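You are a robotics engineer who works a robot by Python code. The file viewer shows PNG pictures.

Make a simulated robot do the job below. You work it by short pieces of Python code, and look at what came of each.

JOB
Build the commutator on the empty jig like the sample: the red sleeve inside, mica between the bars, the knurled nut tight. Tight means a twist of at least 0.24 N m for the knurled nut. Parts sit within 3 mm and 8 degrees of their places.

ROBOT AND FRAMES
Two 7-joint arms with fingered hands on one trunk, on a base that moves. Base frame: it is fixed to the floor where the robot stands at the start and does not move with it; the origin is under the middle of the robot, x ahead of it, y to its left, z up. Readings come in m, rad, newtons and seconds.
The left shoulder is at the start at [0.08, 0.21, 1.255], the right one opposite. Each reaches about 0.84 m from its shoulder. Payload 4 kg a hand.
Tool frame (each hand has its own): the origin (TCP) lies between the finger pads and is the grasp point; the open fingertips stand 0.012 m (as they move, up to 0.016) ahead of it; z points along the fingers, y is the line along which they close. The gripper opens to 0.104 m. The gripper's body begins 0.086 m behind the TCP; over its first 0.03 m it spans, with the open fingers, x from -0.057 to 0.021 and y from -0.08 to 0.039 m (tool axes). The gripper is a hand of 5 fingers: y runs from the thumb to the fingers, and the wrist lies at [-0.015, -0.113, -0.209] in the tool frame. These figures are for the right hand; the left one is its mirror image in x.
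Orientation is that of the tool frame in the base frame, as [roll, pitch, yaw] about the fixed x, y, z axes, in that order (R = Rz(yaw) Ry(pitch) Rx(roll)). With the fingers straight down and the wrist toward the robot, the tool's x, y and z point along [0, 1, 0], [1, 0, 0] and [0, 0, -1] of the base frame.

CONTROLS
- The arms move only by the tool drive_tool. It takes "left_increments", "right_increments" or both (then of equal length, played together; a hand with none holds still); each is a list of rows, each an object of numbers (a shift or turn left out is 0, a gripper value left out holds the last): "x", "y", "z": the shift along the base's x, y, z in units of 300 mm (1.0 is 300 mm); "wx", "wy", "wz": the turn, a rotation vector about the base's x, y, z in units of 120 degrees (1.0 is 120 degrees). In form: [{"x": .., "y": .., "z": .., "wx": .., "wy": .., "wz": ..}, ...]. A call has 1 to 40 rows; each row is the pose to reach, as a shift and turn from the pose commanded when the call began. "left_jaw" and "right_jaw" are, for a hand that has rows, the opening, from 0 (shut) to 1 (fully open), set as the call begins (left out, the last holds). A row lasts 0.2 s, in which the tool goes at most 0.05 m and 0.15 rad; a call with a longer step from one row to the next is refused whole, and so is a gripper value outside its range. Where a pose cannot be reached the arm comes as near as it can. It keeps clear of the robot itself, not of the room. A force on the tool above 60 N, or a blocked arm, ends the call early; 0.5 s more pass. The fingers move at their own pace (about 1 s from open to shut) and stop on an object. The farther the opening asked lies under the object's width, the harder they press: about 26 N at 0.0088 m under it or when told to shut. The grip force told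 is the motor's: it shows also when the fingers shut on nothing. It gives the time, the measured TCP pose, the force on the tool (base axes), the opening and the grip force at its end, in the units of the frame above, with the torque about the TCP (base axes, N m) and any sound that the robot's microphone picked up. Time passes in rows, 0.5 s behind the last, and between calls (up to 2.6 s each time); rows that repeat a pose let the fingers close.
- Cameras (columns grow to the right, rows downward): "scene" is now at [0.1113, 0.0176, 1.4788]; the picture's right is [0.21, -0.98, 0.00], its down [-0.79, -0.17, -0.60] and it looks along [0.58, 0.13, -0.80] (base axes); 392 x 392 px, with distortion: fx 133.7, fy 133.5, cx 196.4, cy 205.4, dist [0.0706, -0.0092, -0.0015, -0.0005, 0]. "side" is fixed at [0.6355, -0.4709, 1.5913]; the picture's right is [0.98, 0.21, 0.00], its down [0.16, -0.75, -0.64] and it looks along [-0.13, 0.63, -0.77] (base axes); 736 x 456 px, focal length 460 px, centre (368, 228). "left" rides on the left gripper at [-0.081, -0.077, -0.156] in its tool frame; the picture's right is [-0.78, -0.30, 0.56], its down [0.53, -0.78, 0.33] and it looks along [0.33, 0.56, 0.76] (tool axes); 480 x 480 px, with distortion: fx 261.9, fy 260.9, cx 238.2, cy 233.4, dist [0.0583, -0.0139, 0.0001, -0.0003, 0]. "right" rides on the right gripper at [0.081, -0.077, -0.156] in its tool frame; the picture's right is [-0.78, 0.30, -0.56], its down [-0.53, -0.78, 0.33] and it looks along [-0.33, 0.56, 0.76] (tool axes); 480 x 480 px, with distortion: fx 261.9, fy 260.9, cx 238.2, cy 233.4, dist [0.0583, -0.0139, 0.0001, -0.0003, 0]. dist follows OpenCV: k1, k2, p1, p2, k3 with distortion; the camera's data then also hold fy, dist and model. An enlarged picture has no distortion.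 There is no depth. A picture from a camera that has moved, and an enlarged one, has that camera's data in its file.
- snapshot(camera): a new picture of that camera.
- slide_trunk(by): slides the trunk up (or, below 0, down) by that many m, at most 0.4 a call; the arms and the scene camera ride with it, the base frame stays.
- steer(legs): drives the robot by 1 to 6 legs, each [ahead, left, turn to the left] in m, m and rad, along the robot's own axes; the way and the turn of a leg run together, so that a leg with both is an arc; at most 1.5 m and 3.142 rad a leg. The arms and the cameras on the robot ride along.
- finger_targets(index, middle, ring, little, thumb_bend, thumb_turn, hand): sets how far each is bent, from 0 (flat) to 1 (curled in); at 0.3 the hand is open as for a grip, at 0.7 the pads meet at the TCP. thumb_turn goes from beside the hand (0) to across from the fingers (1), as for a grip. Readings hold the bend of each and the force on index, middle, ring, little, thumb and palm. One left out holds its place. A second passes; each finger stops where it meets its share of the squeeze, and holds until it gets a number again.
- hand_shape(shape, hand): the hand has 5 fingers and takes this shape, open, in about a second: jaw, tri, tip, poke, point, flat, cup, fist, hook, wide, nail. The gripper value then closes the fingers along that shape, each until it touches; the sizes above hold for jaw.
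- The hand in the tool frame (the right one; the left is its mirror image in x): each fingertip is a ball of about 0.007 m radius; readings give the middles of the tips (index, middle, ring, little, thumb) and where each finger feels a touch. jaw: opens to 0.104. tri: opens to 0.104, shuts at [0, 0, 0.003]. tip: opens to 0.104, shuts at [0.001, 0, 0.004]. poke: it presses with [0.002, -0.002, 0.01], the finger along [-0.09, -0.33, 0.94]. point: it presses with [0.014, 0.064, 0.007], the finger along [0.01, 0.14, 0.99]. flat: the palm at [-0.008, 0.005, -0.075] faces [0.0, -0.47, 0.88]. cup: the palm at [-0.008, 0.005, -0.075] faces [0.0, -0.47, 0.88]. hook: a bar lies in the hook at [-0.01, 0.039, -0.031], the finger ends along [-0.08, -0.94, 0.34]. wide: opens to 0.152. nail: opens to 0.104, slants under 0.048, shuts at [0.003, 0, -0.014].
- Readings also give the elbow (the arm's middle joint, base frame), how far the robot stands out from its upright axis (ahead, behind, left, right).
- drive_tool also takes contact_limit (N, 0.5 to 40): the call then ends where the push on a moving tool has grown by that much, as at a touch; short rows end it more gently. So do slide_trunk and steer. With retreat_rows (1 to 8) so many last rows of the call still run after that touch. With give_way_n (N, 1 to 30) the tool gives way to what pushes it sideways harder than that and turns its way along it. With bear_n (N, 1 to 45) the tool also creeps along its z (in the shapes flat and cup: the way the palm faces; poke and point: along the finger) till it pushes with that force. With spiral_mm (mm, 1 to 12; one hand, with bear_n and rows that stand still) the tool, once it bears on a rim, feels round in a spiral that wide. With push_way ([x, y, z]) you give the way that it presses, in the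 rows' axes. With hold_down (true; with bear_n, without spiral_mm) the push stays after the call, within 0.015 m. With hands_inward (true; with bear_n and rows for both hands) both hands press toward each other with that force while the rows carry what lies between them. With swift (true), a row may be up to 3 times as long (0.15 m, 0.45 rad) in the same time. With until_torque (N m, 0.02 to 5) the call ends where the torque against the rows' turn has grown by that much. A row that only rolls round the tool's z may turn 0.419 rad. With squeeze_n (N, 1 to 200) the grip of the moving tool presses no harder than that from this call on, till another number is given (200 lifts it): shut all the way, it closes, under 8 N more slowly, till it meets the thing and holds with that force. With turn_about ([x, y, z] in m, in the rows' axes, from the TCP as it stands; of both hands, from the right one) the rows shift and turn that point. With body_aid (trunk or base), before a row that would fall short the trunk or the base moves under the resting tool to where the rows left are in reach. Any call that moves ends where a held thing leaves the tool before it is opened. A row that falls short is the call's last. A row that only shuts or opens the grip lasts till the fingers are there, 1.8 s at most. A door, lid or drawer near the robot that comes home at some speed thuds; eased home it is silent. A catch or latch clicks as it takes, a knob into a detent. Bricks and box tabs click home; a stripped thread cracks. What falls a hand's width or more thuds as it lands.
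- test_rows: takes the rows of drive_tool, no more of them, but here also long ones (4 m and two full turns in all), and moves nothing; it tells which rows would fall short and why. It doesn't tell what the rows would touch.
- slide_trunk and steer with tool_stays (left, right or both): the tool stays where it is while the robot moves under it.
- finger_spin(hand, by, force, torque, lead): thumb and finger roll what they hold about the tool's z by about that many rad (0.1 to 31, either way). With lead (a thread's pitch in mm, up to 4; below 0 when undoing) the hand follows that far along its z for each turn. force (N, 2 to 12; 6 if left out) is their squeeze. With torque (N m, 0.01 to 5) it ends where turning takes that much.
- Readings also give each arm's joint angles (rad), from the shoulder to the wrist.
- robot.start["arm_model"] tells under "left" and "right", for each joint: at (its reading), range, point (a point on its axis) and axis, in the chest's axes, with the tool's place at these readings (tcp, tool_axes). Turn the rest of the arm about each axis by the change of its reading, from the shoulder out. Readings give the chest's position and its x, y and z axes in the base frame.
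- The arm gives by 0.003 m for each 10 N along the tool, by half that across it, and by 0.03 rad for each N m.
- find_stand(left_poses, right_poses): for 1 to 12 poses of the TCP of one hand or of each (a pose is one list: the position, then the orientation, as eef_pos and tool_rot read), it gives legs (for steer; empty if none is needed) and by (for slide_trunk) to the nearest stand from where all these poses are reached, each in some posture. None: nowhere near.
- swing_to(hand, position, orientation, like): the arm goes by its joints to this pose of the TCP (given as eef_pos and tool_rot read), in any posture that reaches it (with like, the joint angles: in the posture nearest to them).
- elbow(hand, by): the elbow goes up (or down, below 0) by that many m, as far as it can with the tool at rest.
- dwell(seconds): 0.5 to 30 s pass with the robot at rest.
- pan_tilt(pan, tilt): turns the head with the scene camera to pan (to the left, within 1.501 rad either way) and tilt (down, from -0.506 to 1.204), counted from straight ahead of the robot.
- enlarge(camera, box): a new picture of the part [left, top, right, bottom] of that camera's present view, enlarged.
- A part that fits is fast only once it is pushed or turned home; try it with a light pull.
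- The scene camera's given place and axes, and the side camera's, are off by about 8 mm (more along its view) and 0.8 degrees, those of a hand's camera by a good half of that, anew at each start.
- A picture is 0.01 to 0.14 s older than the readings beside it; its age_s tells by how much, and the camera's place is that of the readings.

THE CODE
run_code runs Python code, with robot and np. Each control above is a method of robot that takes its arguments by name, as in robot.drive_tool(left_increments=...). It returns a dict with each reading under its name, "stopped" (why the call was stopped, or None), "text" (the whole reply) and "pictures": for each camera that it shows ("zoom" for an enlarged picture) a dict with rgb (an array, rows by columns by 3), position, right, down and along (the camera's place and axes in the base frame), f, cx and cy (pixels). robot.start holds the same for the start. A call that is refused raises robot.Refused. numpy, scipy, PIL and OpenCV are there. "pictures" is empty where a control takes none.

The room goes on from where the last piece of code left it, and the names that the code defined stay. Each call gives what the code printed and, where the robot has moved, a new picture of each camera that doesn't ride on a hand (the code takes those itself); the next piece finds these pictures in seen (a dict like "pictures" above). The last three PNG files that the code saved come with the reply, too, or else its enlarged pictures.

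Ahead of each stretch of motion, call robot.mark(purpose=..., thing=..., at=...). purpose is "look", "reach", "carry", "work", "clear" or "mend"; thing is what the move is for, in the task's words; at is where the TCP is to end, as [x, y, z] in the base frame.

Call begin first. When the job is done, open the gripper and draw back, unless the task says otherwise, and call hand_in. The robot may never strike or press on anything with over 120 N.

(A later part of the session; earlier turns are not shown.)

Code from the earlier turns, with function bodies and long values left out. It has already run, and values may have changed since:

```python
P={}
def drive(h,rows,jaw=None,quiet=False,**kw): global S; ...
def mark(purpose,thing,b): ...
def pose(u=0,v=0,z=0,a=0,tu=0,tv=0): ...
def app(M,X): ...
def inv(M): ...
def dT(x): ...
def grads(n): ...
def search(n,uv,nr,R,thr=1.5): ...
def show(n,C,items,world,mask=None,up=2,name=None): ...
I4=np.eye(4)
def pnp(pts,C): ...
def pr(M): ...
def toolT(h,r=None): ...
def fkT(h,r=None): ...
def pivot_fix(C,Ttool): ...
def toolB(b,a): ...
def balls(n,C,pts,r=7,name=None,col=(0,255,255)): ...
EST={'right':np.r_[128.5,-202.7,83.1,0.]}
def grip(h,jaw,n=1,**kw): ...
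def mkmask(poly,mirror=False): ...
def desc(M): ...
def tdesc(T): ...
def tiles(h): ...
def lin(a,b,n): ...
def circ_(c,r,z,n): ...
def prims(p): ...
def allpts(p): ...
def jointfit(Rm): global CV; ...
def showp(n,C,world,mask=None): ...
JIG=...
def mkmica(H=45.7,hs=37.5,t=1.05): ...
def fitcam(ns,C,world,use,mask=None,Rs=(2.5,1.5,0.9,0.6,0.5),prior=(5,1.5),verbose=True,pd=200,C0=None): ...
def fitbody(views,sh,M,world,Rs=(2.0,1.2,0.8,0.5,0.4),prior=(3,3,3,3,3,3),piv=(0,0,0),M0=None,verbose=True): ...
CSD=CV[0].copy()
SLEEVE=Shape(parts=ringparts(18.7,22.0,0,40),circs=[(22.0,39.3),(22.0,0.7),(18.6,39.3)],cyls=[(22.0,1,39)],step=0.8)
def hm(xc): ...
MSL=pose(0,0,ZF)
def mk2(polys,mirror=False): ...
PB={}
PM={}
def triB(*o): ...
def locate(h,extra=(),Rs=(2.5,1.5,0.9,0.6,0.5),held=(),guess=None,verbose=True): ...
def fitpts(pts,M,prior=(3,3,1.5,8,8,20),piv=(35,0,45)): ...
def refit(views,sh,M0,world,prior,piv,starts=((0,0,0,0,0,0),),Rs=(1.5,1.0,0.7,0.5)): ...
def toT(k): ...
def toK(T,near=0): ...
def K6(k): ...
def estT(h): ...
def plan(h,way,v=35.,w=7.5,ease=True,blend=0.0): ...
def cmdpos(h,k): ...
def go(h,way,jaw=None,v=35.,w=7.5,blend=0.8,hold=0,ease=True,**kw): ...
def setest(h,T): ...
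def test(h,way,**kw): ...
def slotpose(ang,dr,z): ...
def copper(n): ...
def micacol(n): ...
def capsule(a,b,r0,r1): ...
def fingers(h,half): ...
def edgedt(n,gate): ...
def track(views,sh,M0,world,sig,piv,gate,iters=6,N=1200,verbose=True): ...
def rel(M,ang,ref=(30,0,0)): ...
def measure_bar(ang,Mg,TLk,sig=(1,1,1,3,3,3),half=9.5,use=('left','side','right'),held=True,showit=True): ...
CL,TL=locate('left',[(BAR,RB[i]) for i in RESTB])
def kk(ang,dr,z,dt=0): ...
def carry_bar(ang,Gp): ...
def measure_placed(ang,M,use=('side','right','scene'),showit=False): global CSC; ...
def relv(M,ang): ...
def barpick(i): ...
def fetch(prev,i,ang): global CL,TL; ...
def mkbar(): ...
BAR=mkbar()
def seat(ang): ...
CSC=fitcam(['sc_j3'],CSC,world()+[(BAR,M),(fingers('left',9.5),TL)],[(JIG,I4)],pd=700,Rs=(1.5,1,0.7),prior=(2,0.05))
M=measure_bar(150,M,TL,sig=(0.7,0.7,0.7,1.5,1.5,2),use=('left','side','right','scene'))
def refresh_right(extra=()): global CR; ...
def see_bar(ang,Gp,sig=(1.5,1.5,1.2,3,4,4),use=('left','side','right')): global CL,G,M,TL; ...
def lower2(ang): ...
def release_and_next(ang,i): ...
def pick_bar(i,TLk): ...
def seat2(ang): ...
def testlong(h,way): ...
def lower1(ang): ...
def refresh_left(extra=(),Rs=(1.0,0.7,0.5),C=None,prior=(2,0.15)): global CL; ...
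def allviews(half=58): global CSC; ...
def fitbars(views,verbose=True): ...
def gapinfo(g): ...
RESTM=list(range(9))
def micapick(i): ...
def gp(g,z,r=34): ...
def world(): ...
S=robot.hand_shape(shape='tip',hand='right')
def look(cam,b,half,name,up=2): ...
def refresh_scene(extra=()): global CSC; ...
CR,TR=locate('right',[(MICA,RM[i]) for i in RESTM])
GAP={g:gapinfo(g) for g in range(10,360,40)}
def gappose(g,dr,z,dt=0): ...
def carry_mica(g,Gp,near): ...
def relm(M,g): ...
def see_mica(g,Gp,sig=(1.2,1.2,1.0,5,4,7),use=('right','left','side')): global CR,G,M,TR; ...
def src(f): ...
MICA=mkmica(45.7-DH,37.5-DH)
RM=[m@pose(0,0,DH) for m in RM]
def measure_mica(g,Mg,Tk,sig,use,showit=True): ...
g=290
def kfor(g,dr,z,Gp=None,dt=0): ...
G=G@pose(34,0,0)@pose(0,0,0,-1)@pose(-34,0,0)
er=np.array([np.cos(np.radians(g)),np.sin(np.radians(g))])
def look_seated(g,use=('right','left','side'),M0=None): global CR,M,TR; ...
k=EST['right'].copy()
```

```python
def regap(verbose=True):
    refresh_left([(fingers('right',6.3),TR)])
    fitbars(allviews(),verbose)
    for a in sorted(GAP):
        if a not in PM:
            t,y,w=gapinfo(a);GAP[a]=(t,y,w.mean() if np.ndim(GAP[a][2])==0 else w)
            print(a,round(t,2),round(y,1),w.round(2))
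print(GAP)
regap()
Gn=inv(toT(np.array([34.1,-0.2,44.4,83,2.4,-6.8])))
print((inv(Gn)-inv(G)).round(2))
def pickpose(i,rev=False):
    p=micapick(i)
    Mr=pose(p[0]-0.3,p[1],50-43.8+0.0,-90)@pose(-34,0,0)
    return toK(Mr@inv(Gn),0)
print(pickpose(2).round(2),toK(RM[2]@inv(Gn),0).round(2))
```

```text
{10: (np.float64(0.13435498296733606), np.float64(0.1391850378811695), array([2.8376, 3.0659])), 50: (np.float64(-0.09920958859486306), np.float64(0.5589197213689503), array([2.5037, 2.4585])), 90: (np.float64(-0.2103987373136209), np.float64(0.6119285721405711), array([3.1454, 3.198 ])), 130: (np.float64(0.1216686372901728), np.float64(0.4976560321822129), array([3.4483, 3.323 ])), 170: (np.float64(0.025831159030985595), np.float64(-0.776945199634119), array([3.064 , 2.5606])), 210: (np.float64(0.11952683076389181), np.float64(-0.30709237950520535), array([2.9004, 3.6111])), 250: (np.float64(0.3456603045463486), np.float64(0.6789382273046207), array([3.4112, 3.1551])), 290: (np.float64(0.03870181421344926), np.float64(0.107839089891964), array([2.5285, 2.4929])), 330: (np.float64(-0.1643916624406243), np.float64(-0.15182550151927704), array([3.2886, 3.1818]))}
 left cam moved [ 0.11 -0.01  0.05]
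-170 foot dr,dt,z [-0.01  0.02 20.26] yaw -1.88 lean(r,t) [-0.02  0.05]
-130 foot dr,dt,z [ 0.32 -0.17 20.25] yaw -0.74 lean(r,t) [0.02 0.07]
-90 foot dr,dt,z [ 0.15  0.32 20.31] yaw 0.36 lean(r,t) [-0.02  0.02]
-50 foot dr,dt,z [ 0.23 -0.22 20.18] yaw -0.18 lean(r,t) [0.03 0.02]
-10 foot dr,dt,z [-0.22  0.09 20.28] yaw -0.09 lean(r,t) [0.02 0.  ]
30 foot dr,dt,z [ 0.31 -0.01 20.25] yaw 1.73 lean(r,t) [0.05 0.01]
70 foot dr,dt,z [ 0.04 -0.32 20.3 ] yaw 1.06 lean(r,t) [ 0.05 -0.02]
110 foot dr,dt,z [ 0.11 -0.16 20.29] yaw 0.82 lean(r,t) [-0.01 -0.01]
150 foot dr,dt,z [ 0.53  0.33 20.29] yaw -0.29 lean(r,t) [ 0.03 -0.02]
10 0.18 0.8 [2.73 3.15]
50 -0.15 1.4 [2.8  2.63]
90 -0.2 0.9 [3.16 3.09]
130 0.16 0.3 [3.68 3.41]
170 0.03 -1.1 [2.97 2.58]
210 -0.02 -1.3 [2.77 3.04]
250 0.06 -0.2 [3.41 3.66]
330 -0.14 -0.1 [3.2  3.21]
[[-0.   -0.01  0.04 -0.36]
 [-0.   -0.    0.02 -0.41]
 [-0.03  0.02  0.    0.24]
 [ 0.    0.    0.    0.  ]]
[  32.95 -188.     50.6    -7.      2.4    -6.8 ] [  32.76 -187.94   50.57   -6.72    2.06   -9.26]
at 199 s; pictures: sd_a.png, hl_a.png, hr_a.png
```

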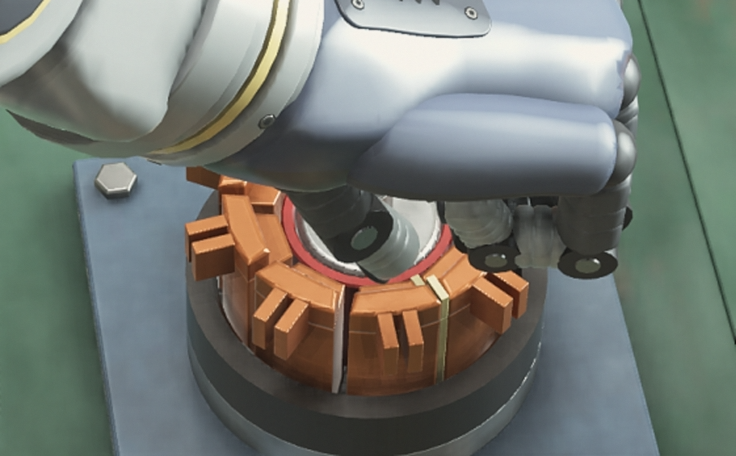

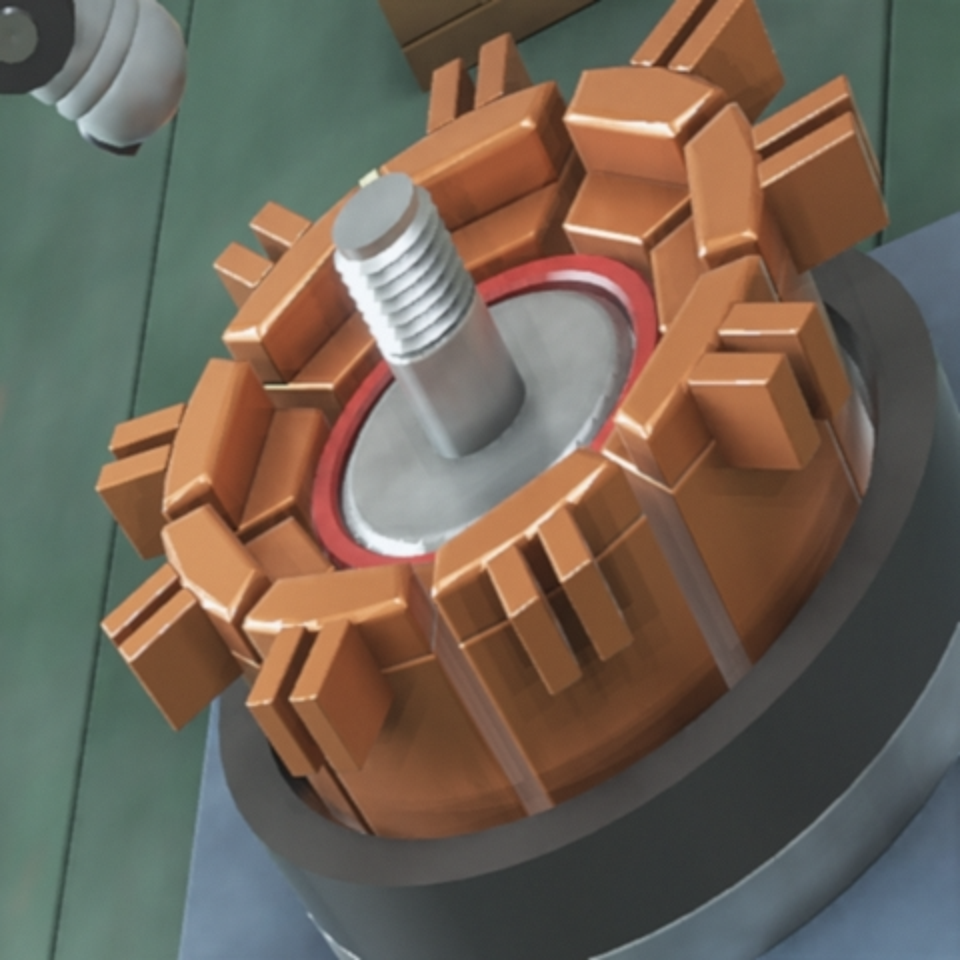

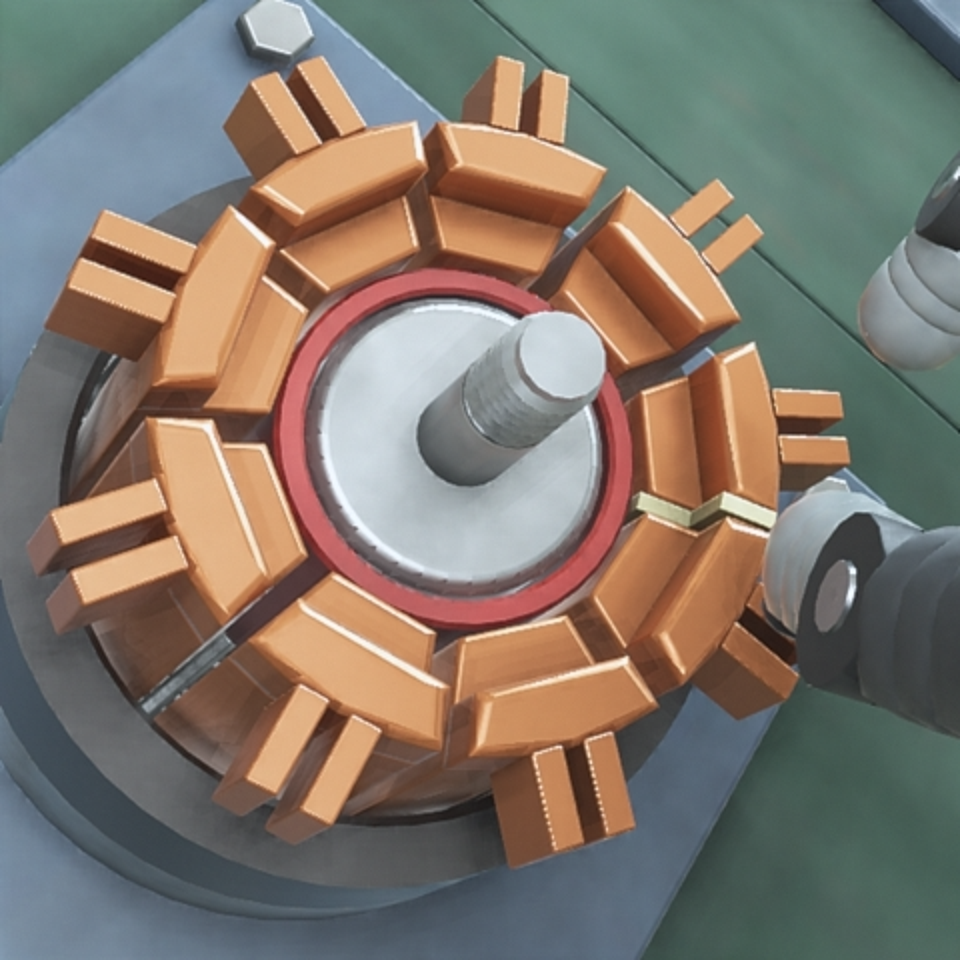

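```python
def pickk(i,rev=False):
    p=micapick(i)
    if not rev: return np.array([p[0]-0.6,p[1]-0.1,50.4,-7,0,-7.0])
    return np.array([p[0]+0.2,p[1]+0.0,50.4,173,0,-7.0])
def to_rack(i,rev=False,top=112):
    k=pickk(i,rev);hv=k.copy();hv[2]=70;e=EST['right']
    mid=e+(hv-e)*0.55;mid[2]=top
    way=[mid,hv] if e[2]>=100 else [np.r_[e[:2],108,e[3:]],mid,hv]
    n_,t_=test('right',way,v=30,blend=0.8)
    if 'every row' not in t_: print(t_);raise SystemExit
    mark('reach','mica',k[:3])
    go('right',way,jaw=0.16,v=30,blend=0.8,hold=1)
    global CR,TR
    CR,TR=locate('right',[(MICA,RM[j]) for j in RESTM]);setest('right',TR)
    look('right',k[:3],30,'hr_p');show('hr_p',CR,[(MICA,RM[i],(255,0,255))],world(),None)
to_rack(2)
```

```text
t 201.1 stopped None
right B [  33.4 -188.3   71.7] psi -7.17 tilt [ 6.85 -1.21] F [0.6, 0.0, -0.6] T [0.02, 0.0, -0.04] open 0.0167 grip 0.1
  >> ["right joints allow a turn about the tool's z of: [1.222, -4.014]"]
['hr_t0', 'hr_t1', 'hr_t2', 'hr_t3'] n 2146 med 0.5 shift [-0.58  0.73  0.09 -0.23  0.27 -0.07]
right pos [  32.2  -187.81   69.39] psi -7.17 lean(u,v) [-6.83  1.16] EST [  32.85 -188.     70.     -7.      0.     -7.  ]
at 201 s; pictures: scene, side, hr_p.png
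```

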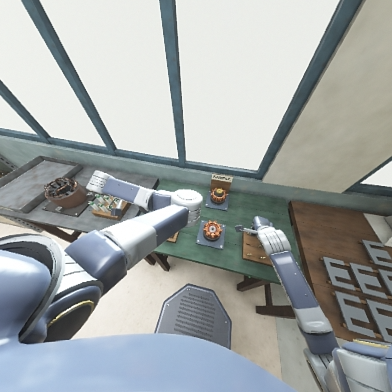

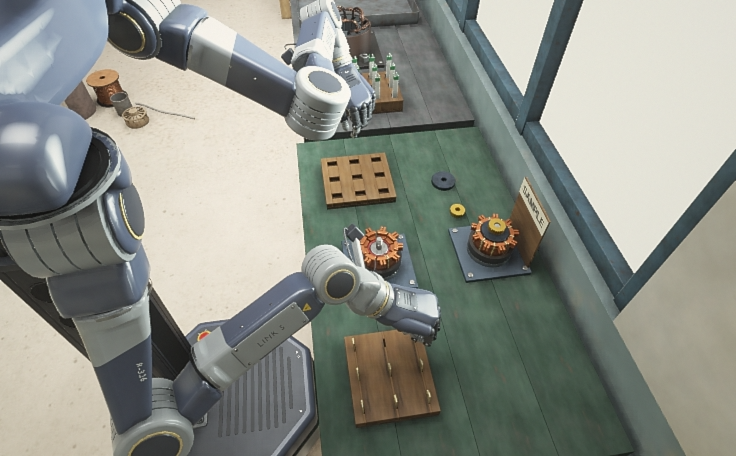

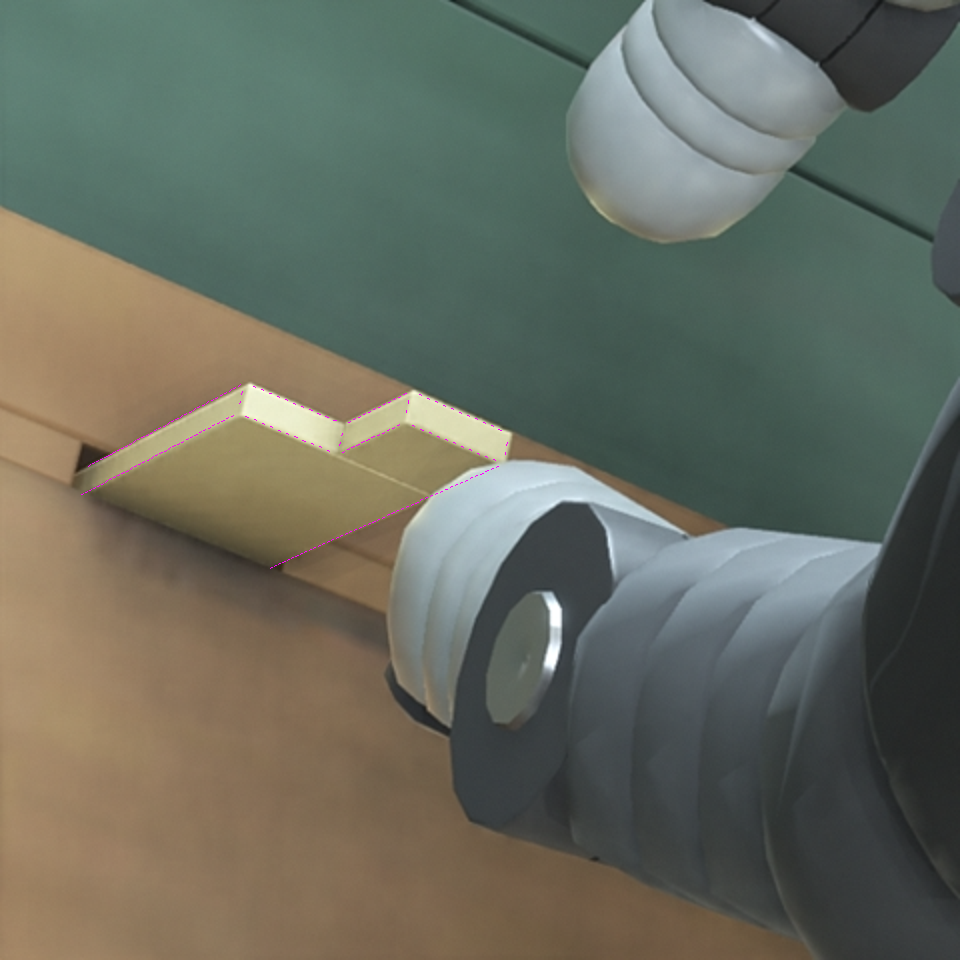

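```python
Gn=inv(toT(np.array([34.1,-0.2,44.3,83,1.0,-6.8])))
def take(i,rev=False):
    k=pickk(i,rev)
    go('right',[k],v=9,w=3,contact_limit=4)
    if S['stopped']: raise SystemExit
    grip('right',0.004,n=3,squeeze_n=5)
    f=S['right_finger forces']
    if min(f[0],f[4])<3: raise SystemExit
    RESTM.remove(i)
def carry_mica(g,Gp,near,zf=75.5,top=138):
    k=toK(gappose(g,7,zf)@inv(Gp),near);e=EST['right']
    up=k.copy();up[2]=top;mid=(e+up)/2;mid[2]=top
    way=[np.r_[e[:2],70,e[3:]],np.r_[e[:2],105,e[3:]],mid,up,k]
    n_,t_=test('right',way,v=26,blend=0.8)
    if 'every row' not in t_: print(t_);raise SystemExit
    mark('carry','mica',toK(gappose(g,0,41.5)@inv(Gp),near)[:3])
    go('right',way,v=26,blend=0.8,hold=2 if abs(near-e[3])>90 else 1)
g=330
take(2);carry_mica(g,Gn,53,top=132)
see_mica(g,Gn,sig=(1,1,1,3,3,5))
```

```text
t 202.4 stopped None
right B [  33.6 -187.5   51.7] psi -7.19 tilt [ 6.93 -0.58] F [0.0, 0.7, -0.6] T [0.01, 0.0, 0.0] open 0.0167 grip 0.0
  >> ["right joints allow a turn about the tool's z of: [1.222, -4.014]"]
t 203.9 stopped None
right B [  33.7 -187.8   51.5] psi -7.19 tilt [ 6.99 -0.59] F [-0.8, -0.3, 0.6] T [0.01, 0.02, -0.04] open 0.0 grip 4.7
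  >> ["right joints allow a turn about the tool's z of: [1.222, -4.014]"]
  fingers [7.5, 0.0, 0.1, 0.0, 7.5, 0.1] tips [[2.2, 2.2, 3.1], [-7.9, -3.9, -52.3], [-0.6, -8.7, 4.0]]
t 207.0 stopped None
right B [ 36.8 -21.1 122.6] psi 53.0 tilt [3.07 5.89] F [-0.3, -0.1, 0.7] T [0.02, 0.02, -0.04] open 0.0 grip 5.6
  >> ["right joints allow a turn about the tool's z of: [1.571, -2.967]"]
['hr_t0', 'hr_t1', 'hr_t2', 'hr_t3'] n 7131 med 0.76 shift [ 1.37  0.47 -0.75 -0.09 -0.16 -0.12]
right pos [ 36.01 -21.95 121.  ] psi 52.91 lean(u,v) [-3.16 -5.88] EST [ 35.41 -20.86 119.8   52.87   1.    -6.8 ]
 left cam moved [-0.24 -0.17 -0.05]
 track [1.6  0.29 0.96 1.21 0.1  0.05] cost 146.0 of 538
 body n [176, 183, 84] med 0.48 change [ 1.58  0.34  0.94  1.03  0.11 -0.09]
MICA dr,dt,z,yaw,lean r,t [ 9.53  0.29 77.65  0.01  0.15 -0.84]
 G [32.51 -0.49 43.37 83.09  0.77 -5.79] fingers [6.2, 0.0, 0.1, 0.0, 6.1, 0.0]
at 207 s; pictures: scene, side, hr_p.png, hl_p.png, sd_p.png
```

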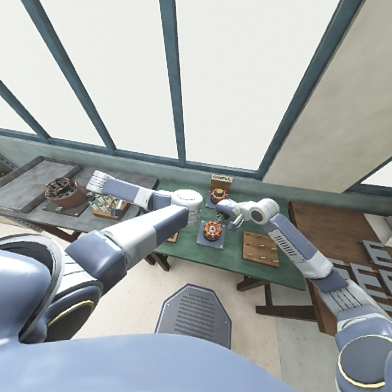

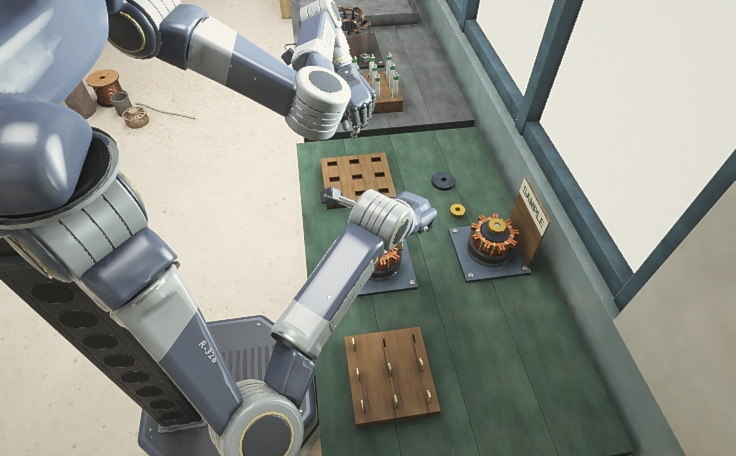

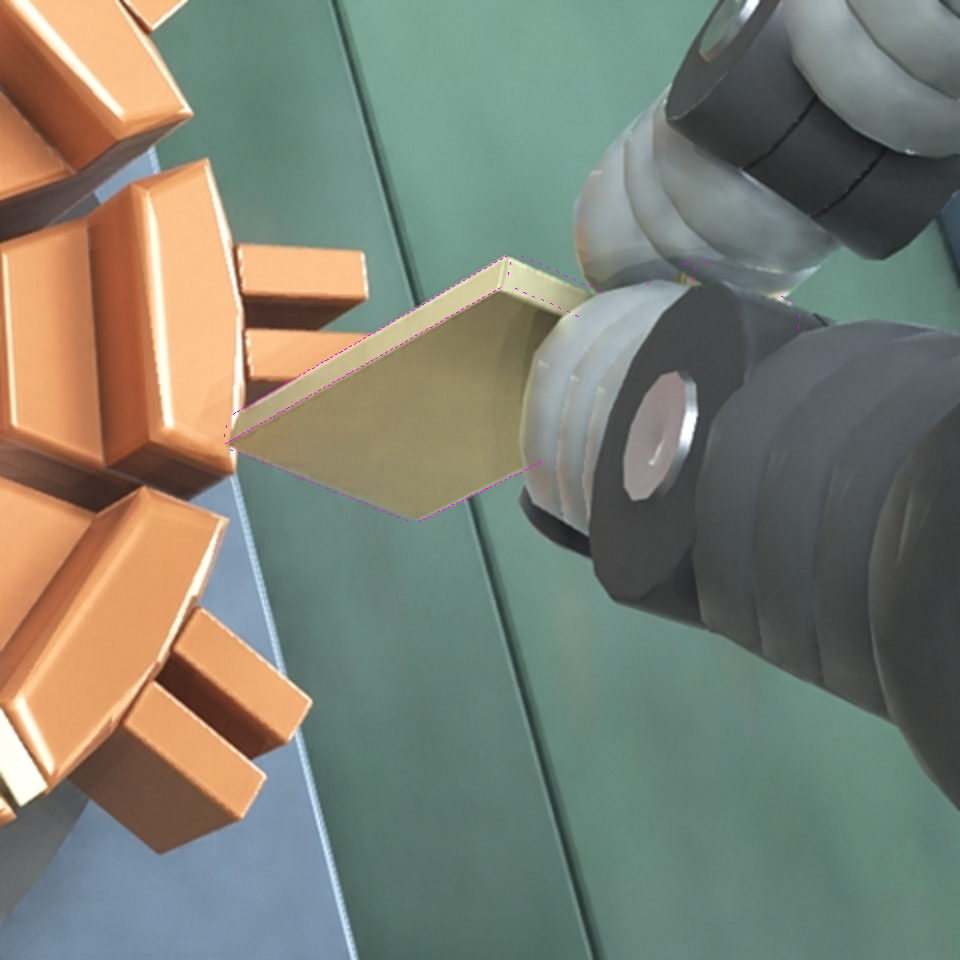

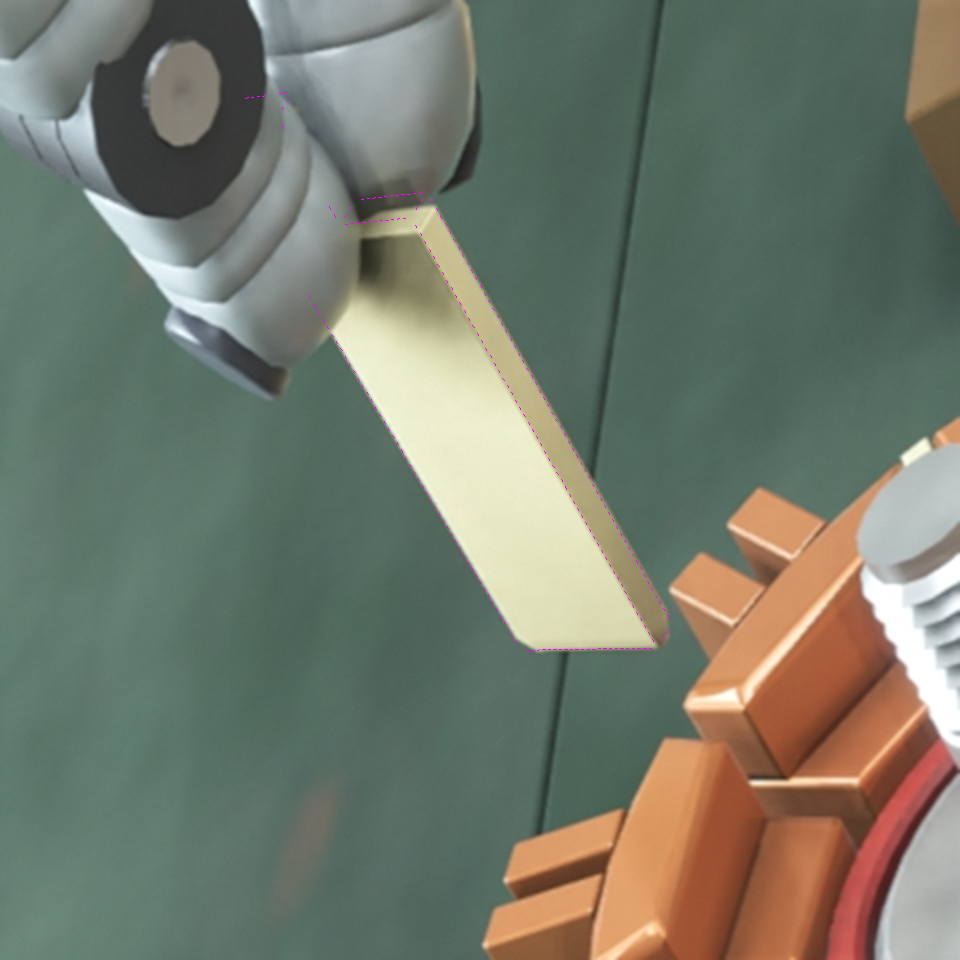

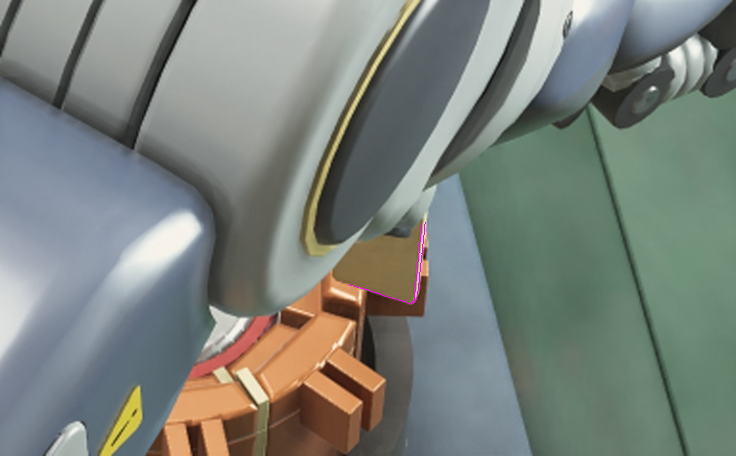

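```python
def lower_mica(g,zt=86.3):
    z0=relm(TR@G,g)[2]
    ke=kfor(g,0,40);zf=40+zt-ke[2]
    way=([kfor(g,7,72.5)] if z0>73.5 else [])+[kfor(g,6.5,66),kfor(g,6,59),kfor(g,0,zf+4),kfor(g,0,zf)]
    go('right',way,v=4,w=2,blend=0.5,contact_limit=3)
    return zf
zf=lower_mica(g);print(zf)
see_mica(g,G,sig=(0.6,0.6,0.6,1.5,1.5,2))
```

```text
t 209.5 stopped None
right B [ 26.8 -16.3  87.1] psi 52.84 tilt [2.72 5.3 ] F [-0.2, 0.3, -0.5] T [-0.01, 0.04, 0.0] open 0.0 grip 5.3
  >> ["right joints allow a turn about the tool's z of: [1.396, -2.967]"]
42.93089885877991
['hr_t0', 'hr_t1', 'hr_t2', 'hr_t3'] n 6600 med 0.71 shift [-0.4   0.68 -0.18  0.1  -0.14  0.27]
right pos [ 27.34 -17.32  85.8 ] psi 52.80 lean(u,v) [-2.7  -5.32] EST [ 27.84 -16.8   86.3   52.96   0.77  -5.79]
 left cam moved [ 0.22  0.02 -0.06]
 track [-0.15  0.08 -0.7  -0.41 -0.42 -0.37] cost 84.0 of 196
 body n [79, 76, 10] med 0.41 change [-0.1   0.34 -0.74 -0.27 -0.05  1.16]
MICA dr,dt,z,yaw,lean r,t [-0.46 -0.53 41.71  1.08  0.23  0.14]
 G [32.6  -0.82 44.11 81.93  0.85 -6.05] fingers [6.0, 0.0, 0.0, 0.0, 5.9, 0.0]
at 210 s; pictures: scene, side, hr_p.png, hl_p.png, sd_p.png
```

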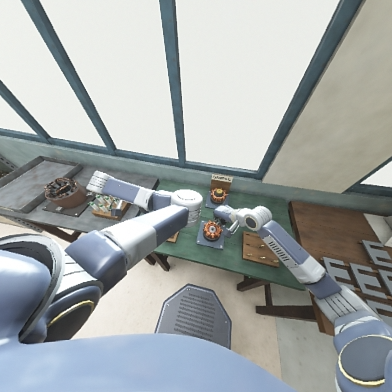

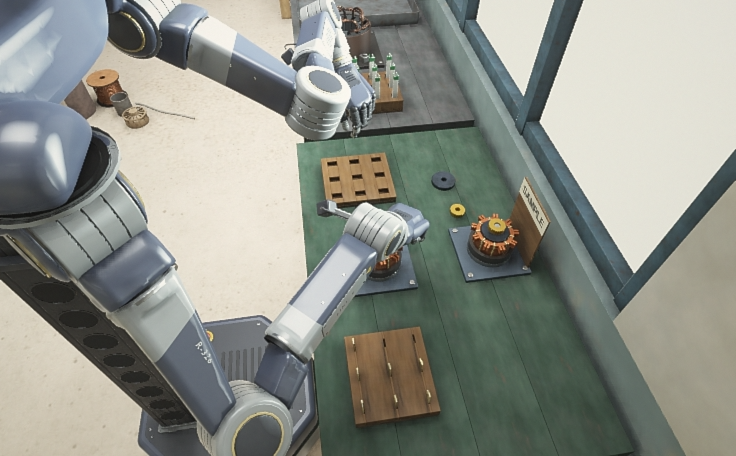

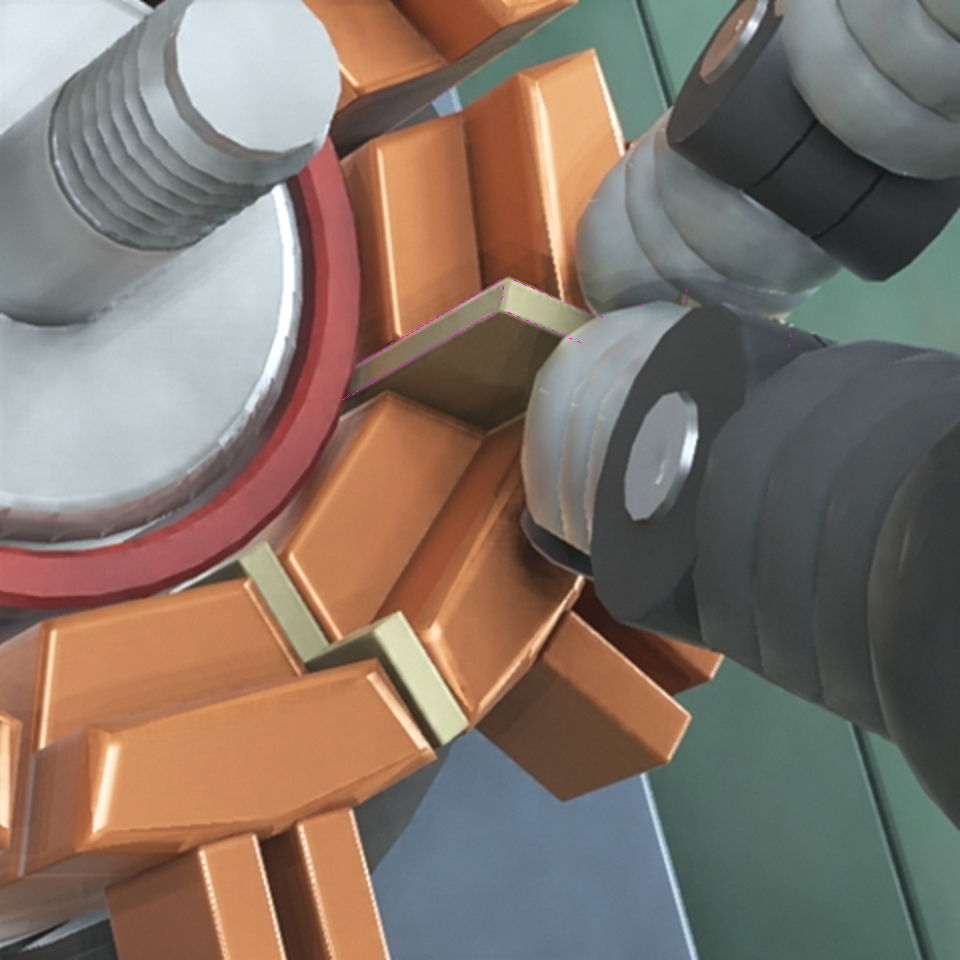

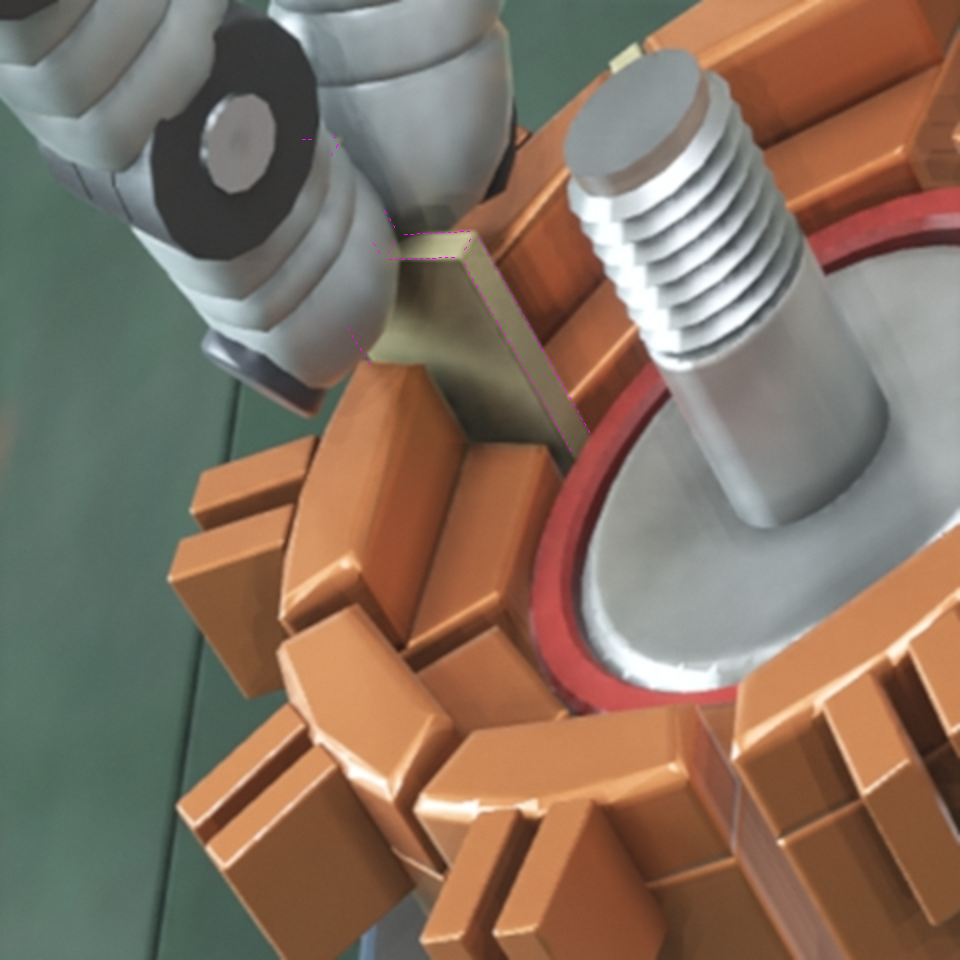

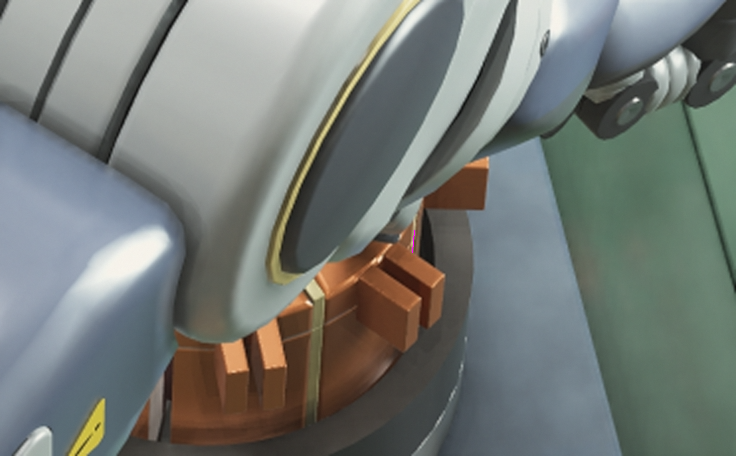

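```python
mark('clear','mica',EST['right'][:3])
grip('right',0.06,n=2)
look_seated(g,use=('right','left'))
```

```text
t 211.4 stopped None
right B [ 26.8 -16.3  87.2] psi 52.84 tilt [2.72 5.3 ] F [-0.1, 0.1, -1.2] T [-0.01, -0.01, -0.02] open 0.0057 grip 0.1
  >> ["right joints allow a turn about the tool's z of: [1.396, -2.967]"]
  fingers [0.0, 0.0, 0.0, 0.0, 0.0, 0.0] tips [[1.1, 11.4, 3.9], [-8.9, -4.4, -48.5], [-0.2, -10.7, 3.0]]
['hr_t0', 'hr_t1', 'hr_t2', 'hr_t3'] n 6617 med 0.73 shift [ 0.05 -0.03 -0.03  0.02  0.02 -0.01]
right pos [ 27.37 -17.32  85.87] psi 52.82 lean(u,v) [-2.72 -5.33] EST [ 27.34 -17.32  85.8   52.86   1.06  -5.88]
at 211 s; pictures: scene, side, hr_p.png, hl_p.png
```

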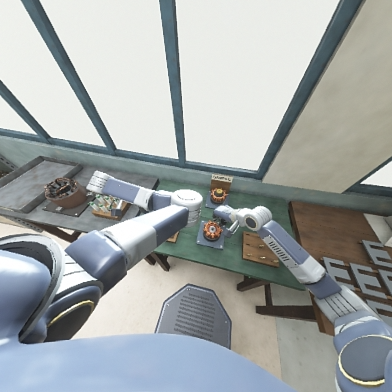

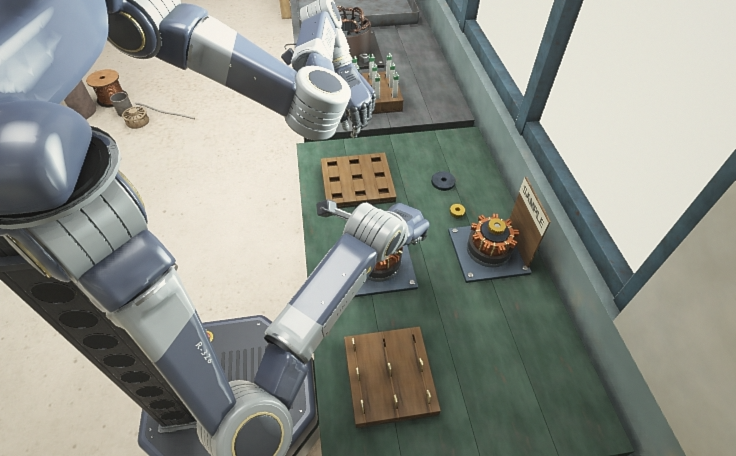

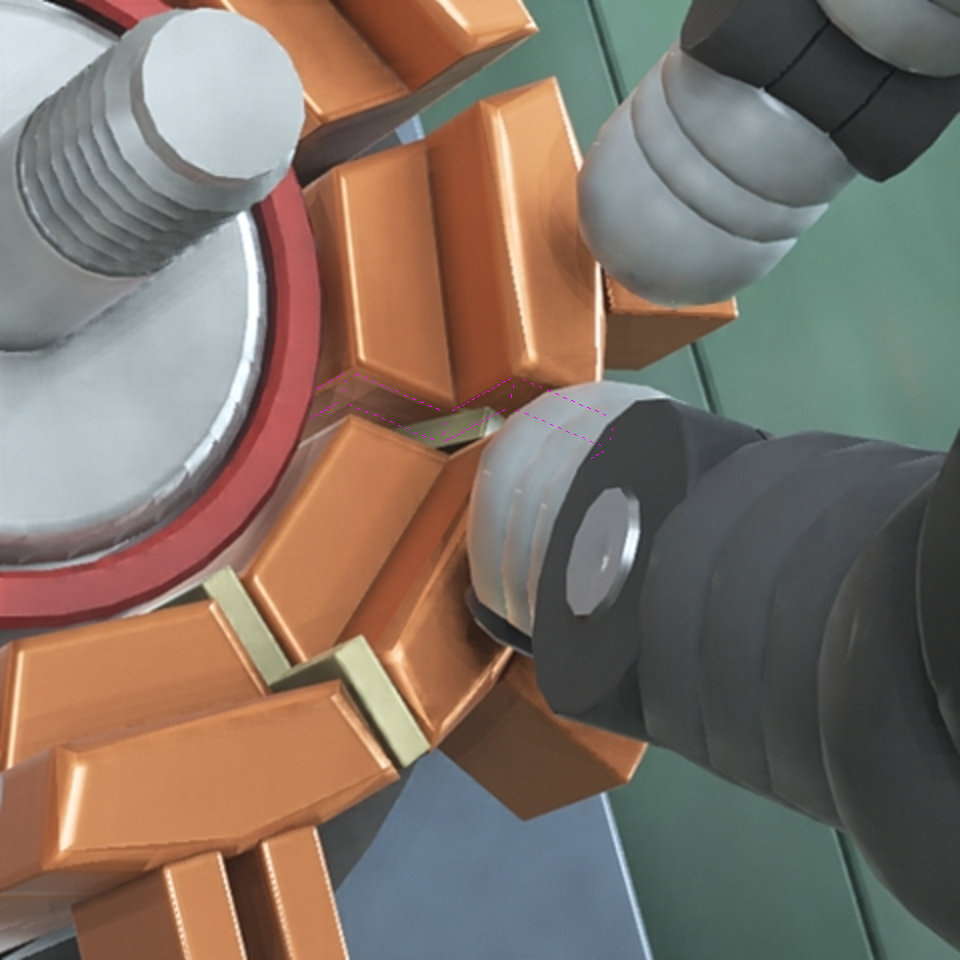

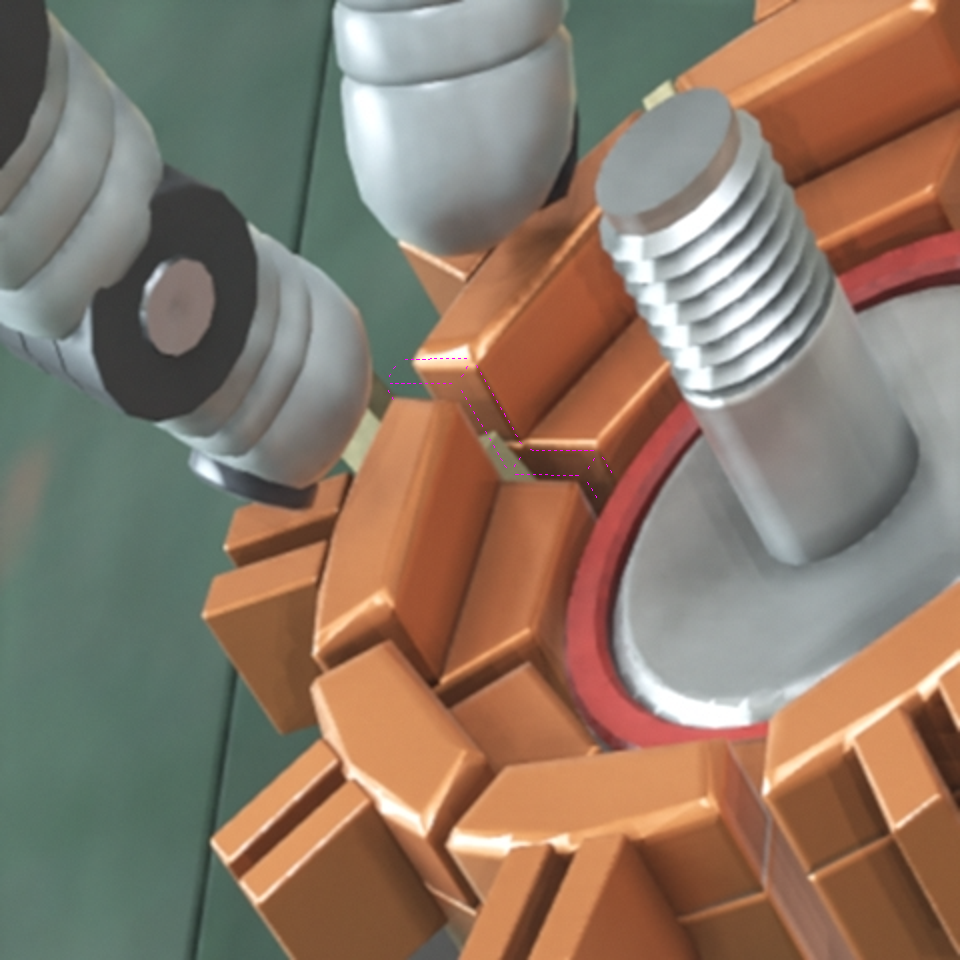

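```python
c=app(gappose(g,0,0),[40,0,55])
for cam,n_ in [('left','hl_p'),('scene','sc_p'),('side','sd_p')]:
    look(cam,c,36,n_)
    from PIL import Image
    Image.fromarray(P[n_]['rgb']).save(n_+'.png')
```

```text
at 211 s; pictures: hl_p.png, sc_p.png, sd_p.png
```

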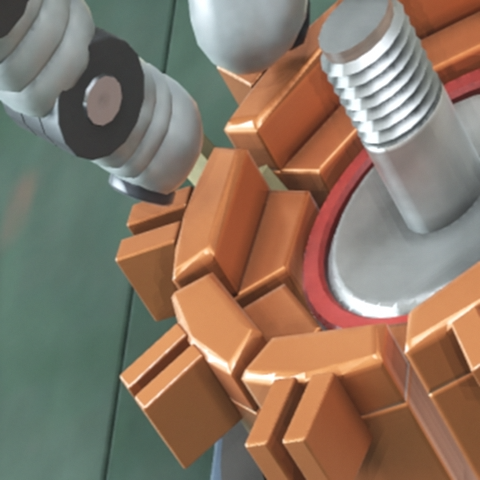

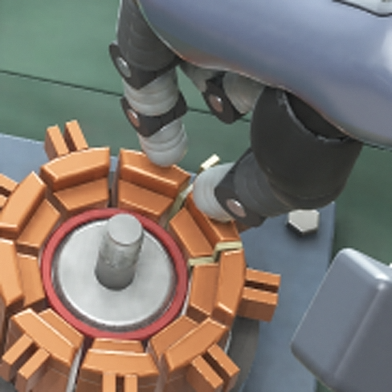

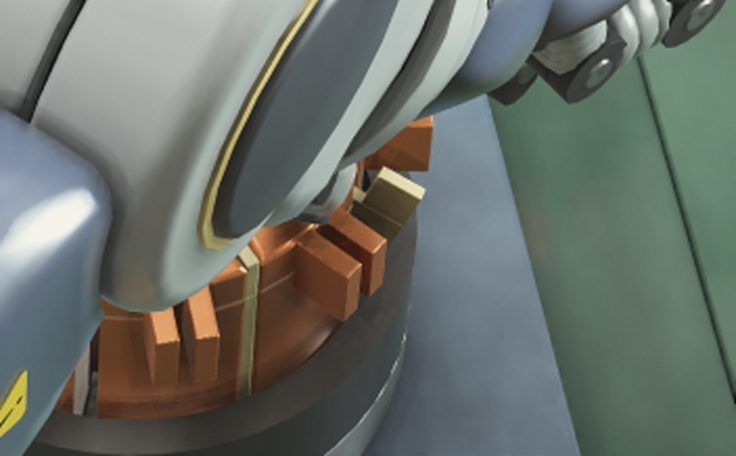

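```python
refresh_scene([(fingers('right',6.3),TR)])
views=[]
for cam,n_,C_,hf in [('right','hr_p',CR,30),('left','hl_p',CL,36),('side','sd_p',CSD,38),('scene','sc_p',CSC,40)]:
    if look(cam,c,hf,n_) is not None: views.append((n_,C_,None))
Wl=[(JIG,I4),(SLEEVE,MSL)]+[(BAR,m) for m in PB.values()]+[(MICA,m) for a,m in PM.items()]
def leanpose(g,th,dr=0,z=26.4): return gappose(g,dr,z)@pose(37.7,0,0)@dT([0,0,0,0,th,0])@pose(-37.7,0,0)
M0=leanpose(g,22,-1)
print(app(inv(gappose(g,0,0))@M0,[[37.7,0,43.8],[30.2,0,43.8],[22.7,0,35.6],[22.7,0,0]]).round(1))
M=track(views,MICA,M0,Wl+[(fingers('right',11),TR)],(2.5,0.4,2,1,5,1),(34,0,40),micacol)
print(relm(M,g).round(2));print(app(inv(gappose(g,0,0))@M,[[37.7,0,43.8],[30.2,0,43.8],[22.7,0,35.6],[22.7,0,0],[37.7,0,0]]).round(1))
for n_,C_,m_ in views: 
    if n_!='hr_p': show(n_,C_,[(MICA,M,(255,0,255))],[(MICA,M)],None)
```

```text
scene cam moved [-0.25 -0.29  1.38]
[[53.1  0.  67. ]
 [46.2  0.  69.8]
 [36.1  0.  65. ]
 [22.8  0.  32. ]]
 track [-4.2   0.12 -1.26  0.14 -4.92 -0.81] cost 125.0 of 251
 body n [23, 21, 71, 76] med 0.51 change [-4.22  0.24 -1.51 -0.27 -4.87 -0.74]
[-1.82  0.07 28.01 -0.76 16.87  0.31]
[[48.4  0.2 67.6]
 [41.3  0.3 69.8]
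 [31.7  0.4 64.2]
 [21.2  0.2 30.2]
 [35.5 -0.  25.7]]
at 211 s; pictures: hl_p.png, sd_p.png, sc_p.png
```

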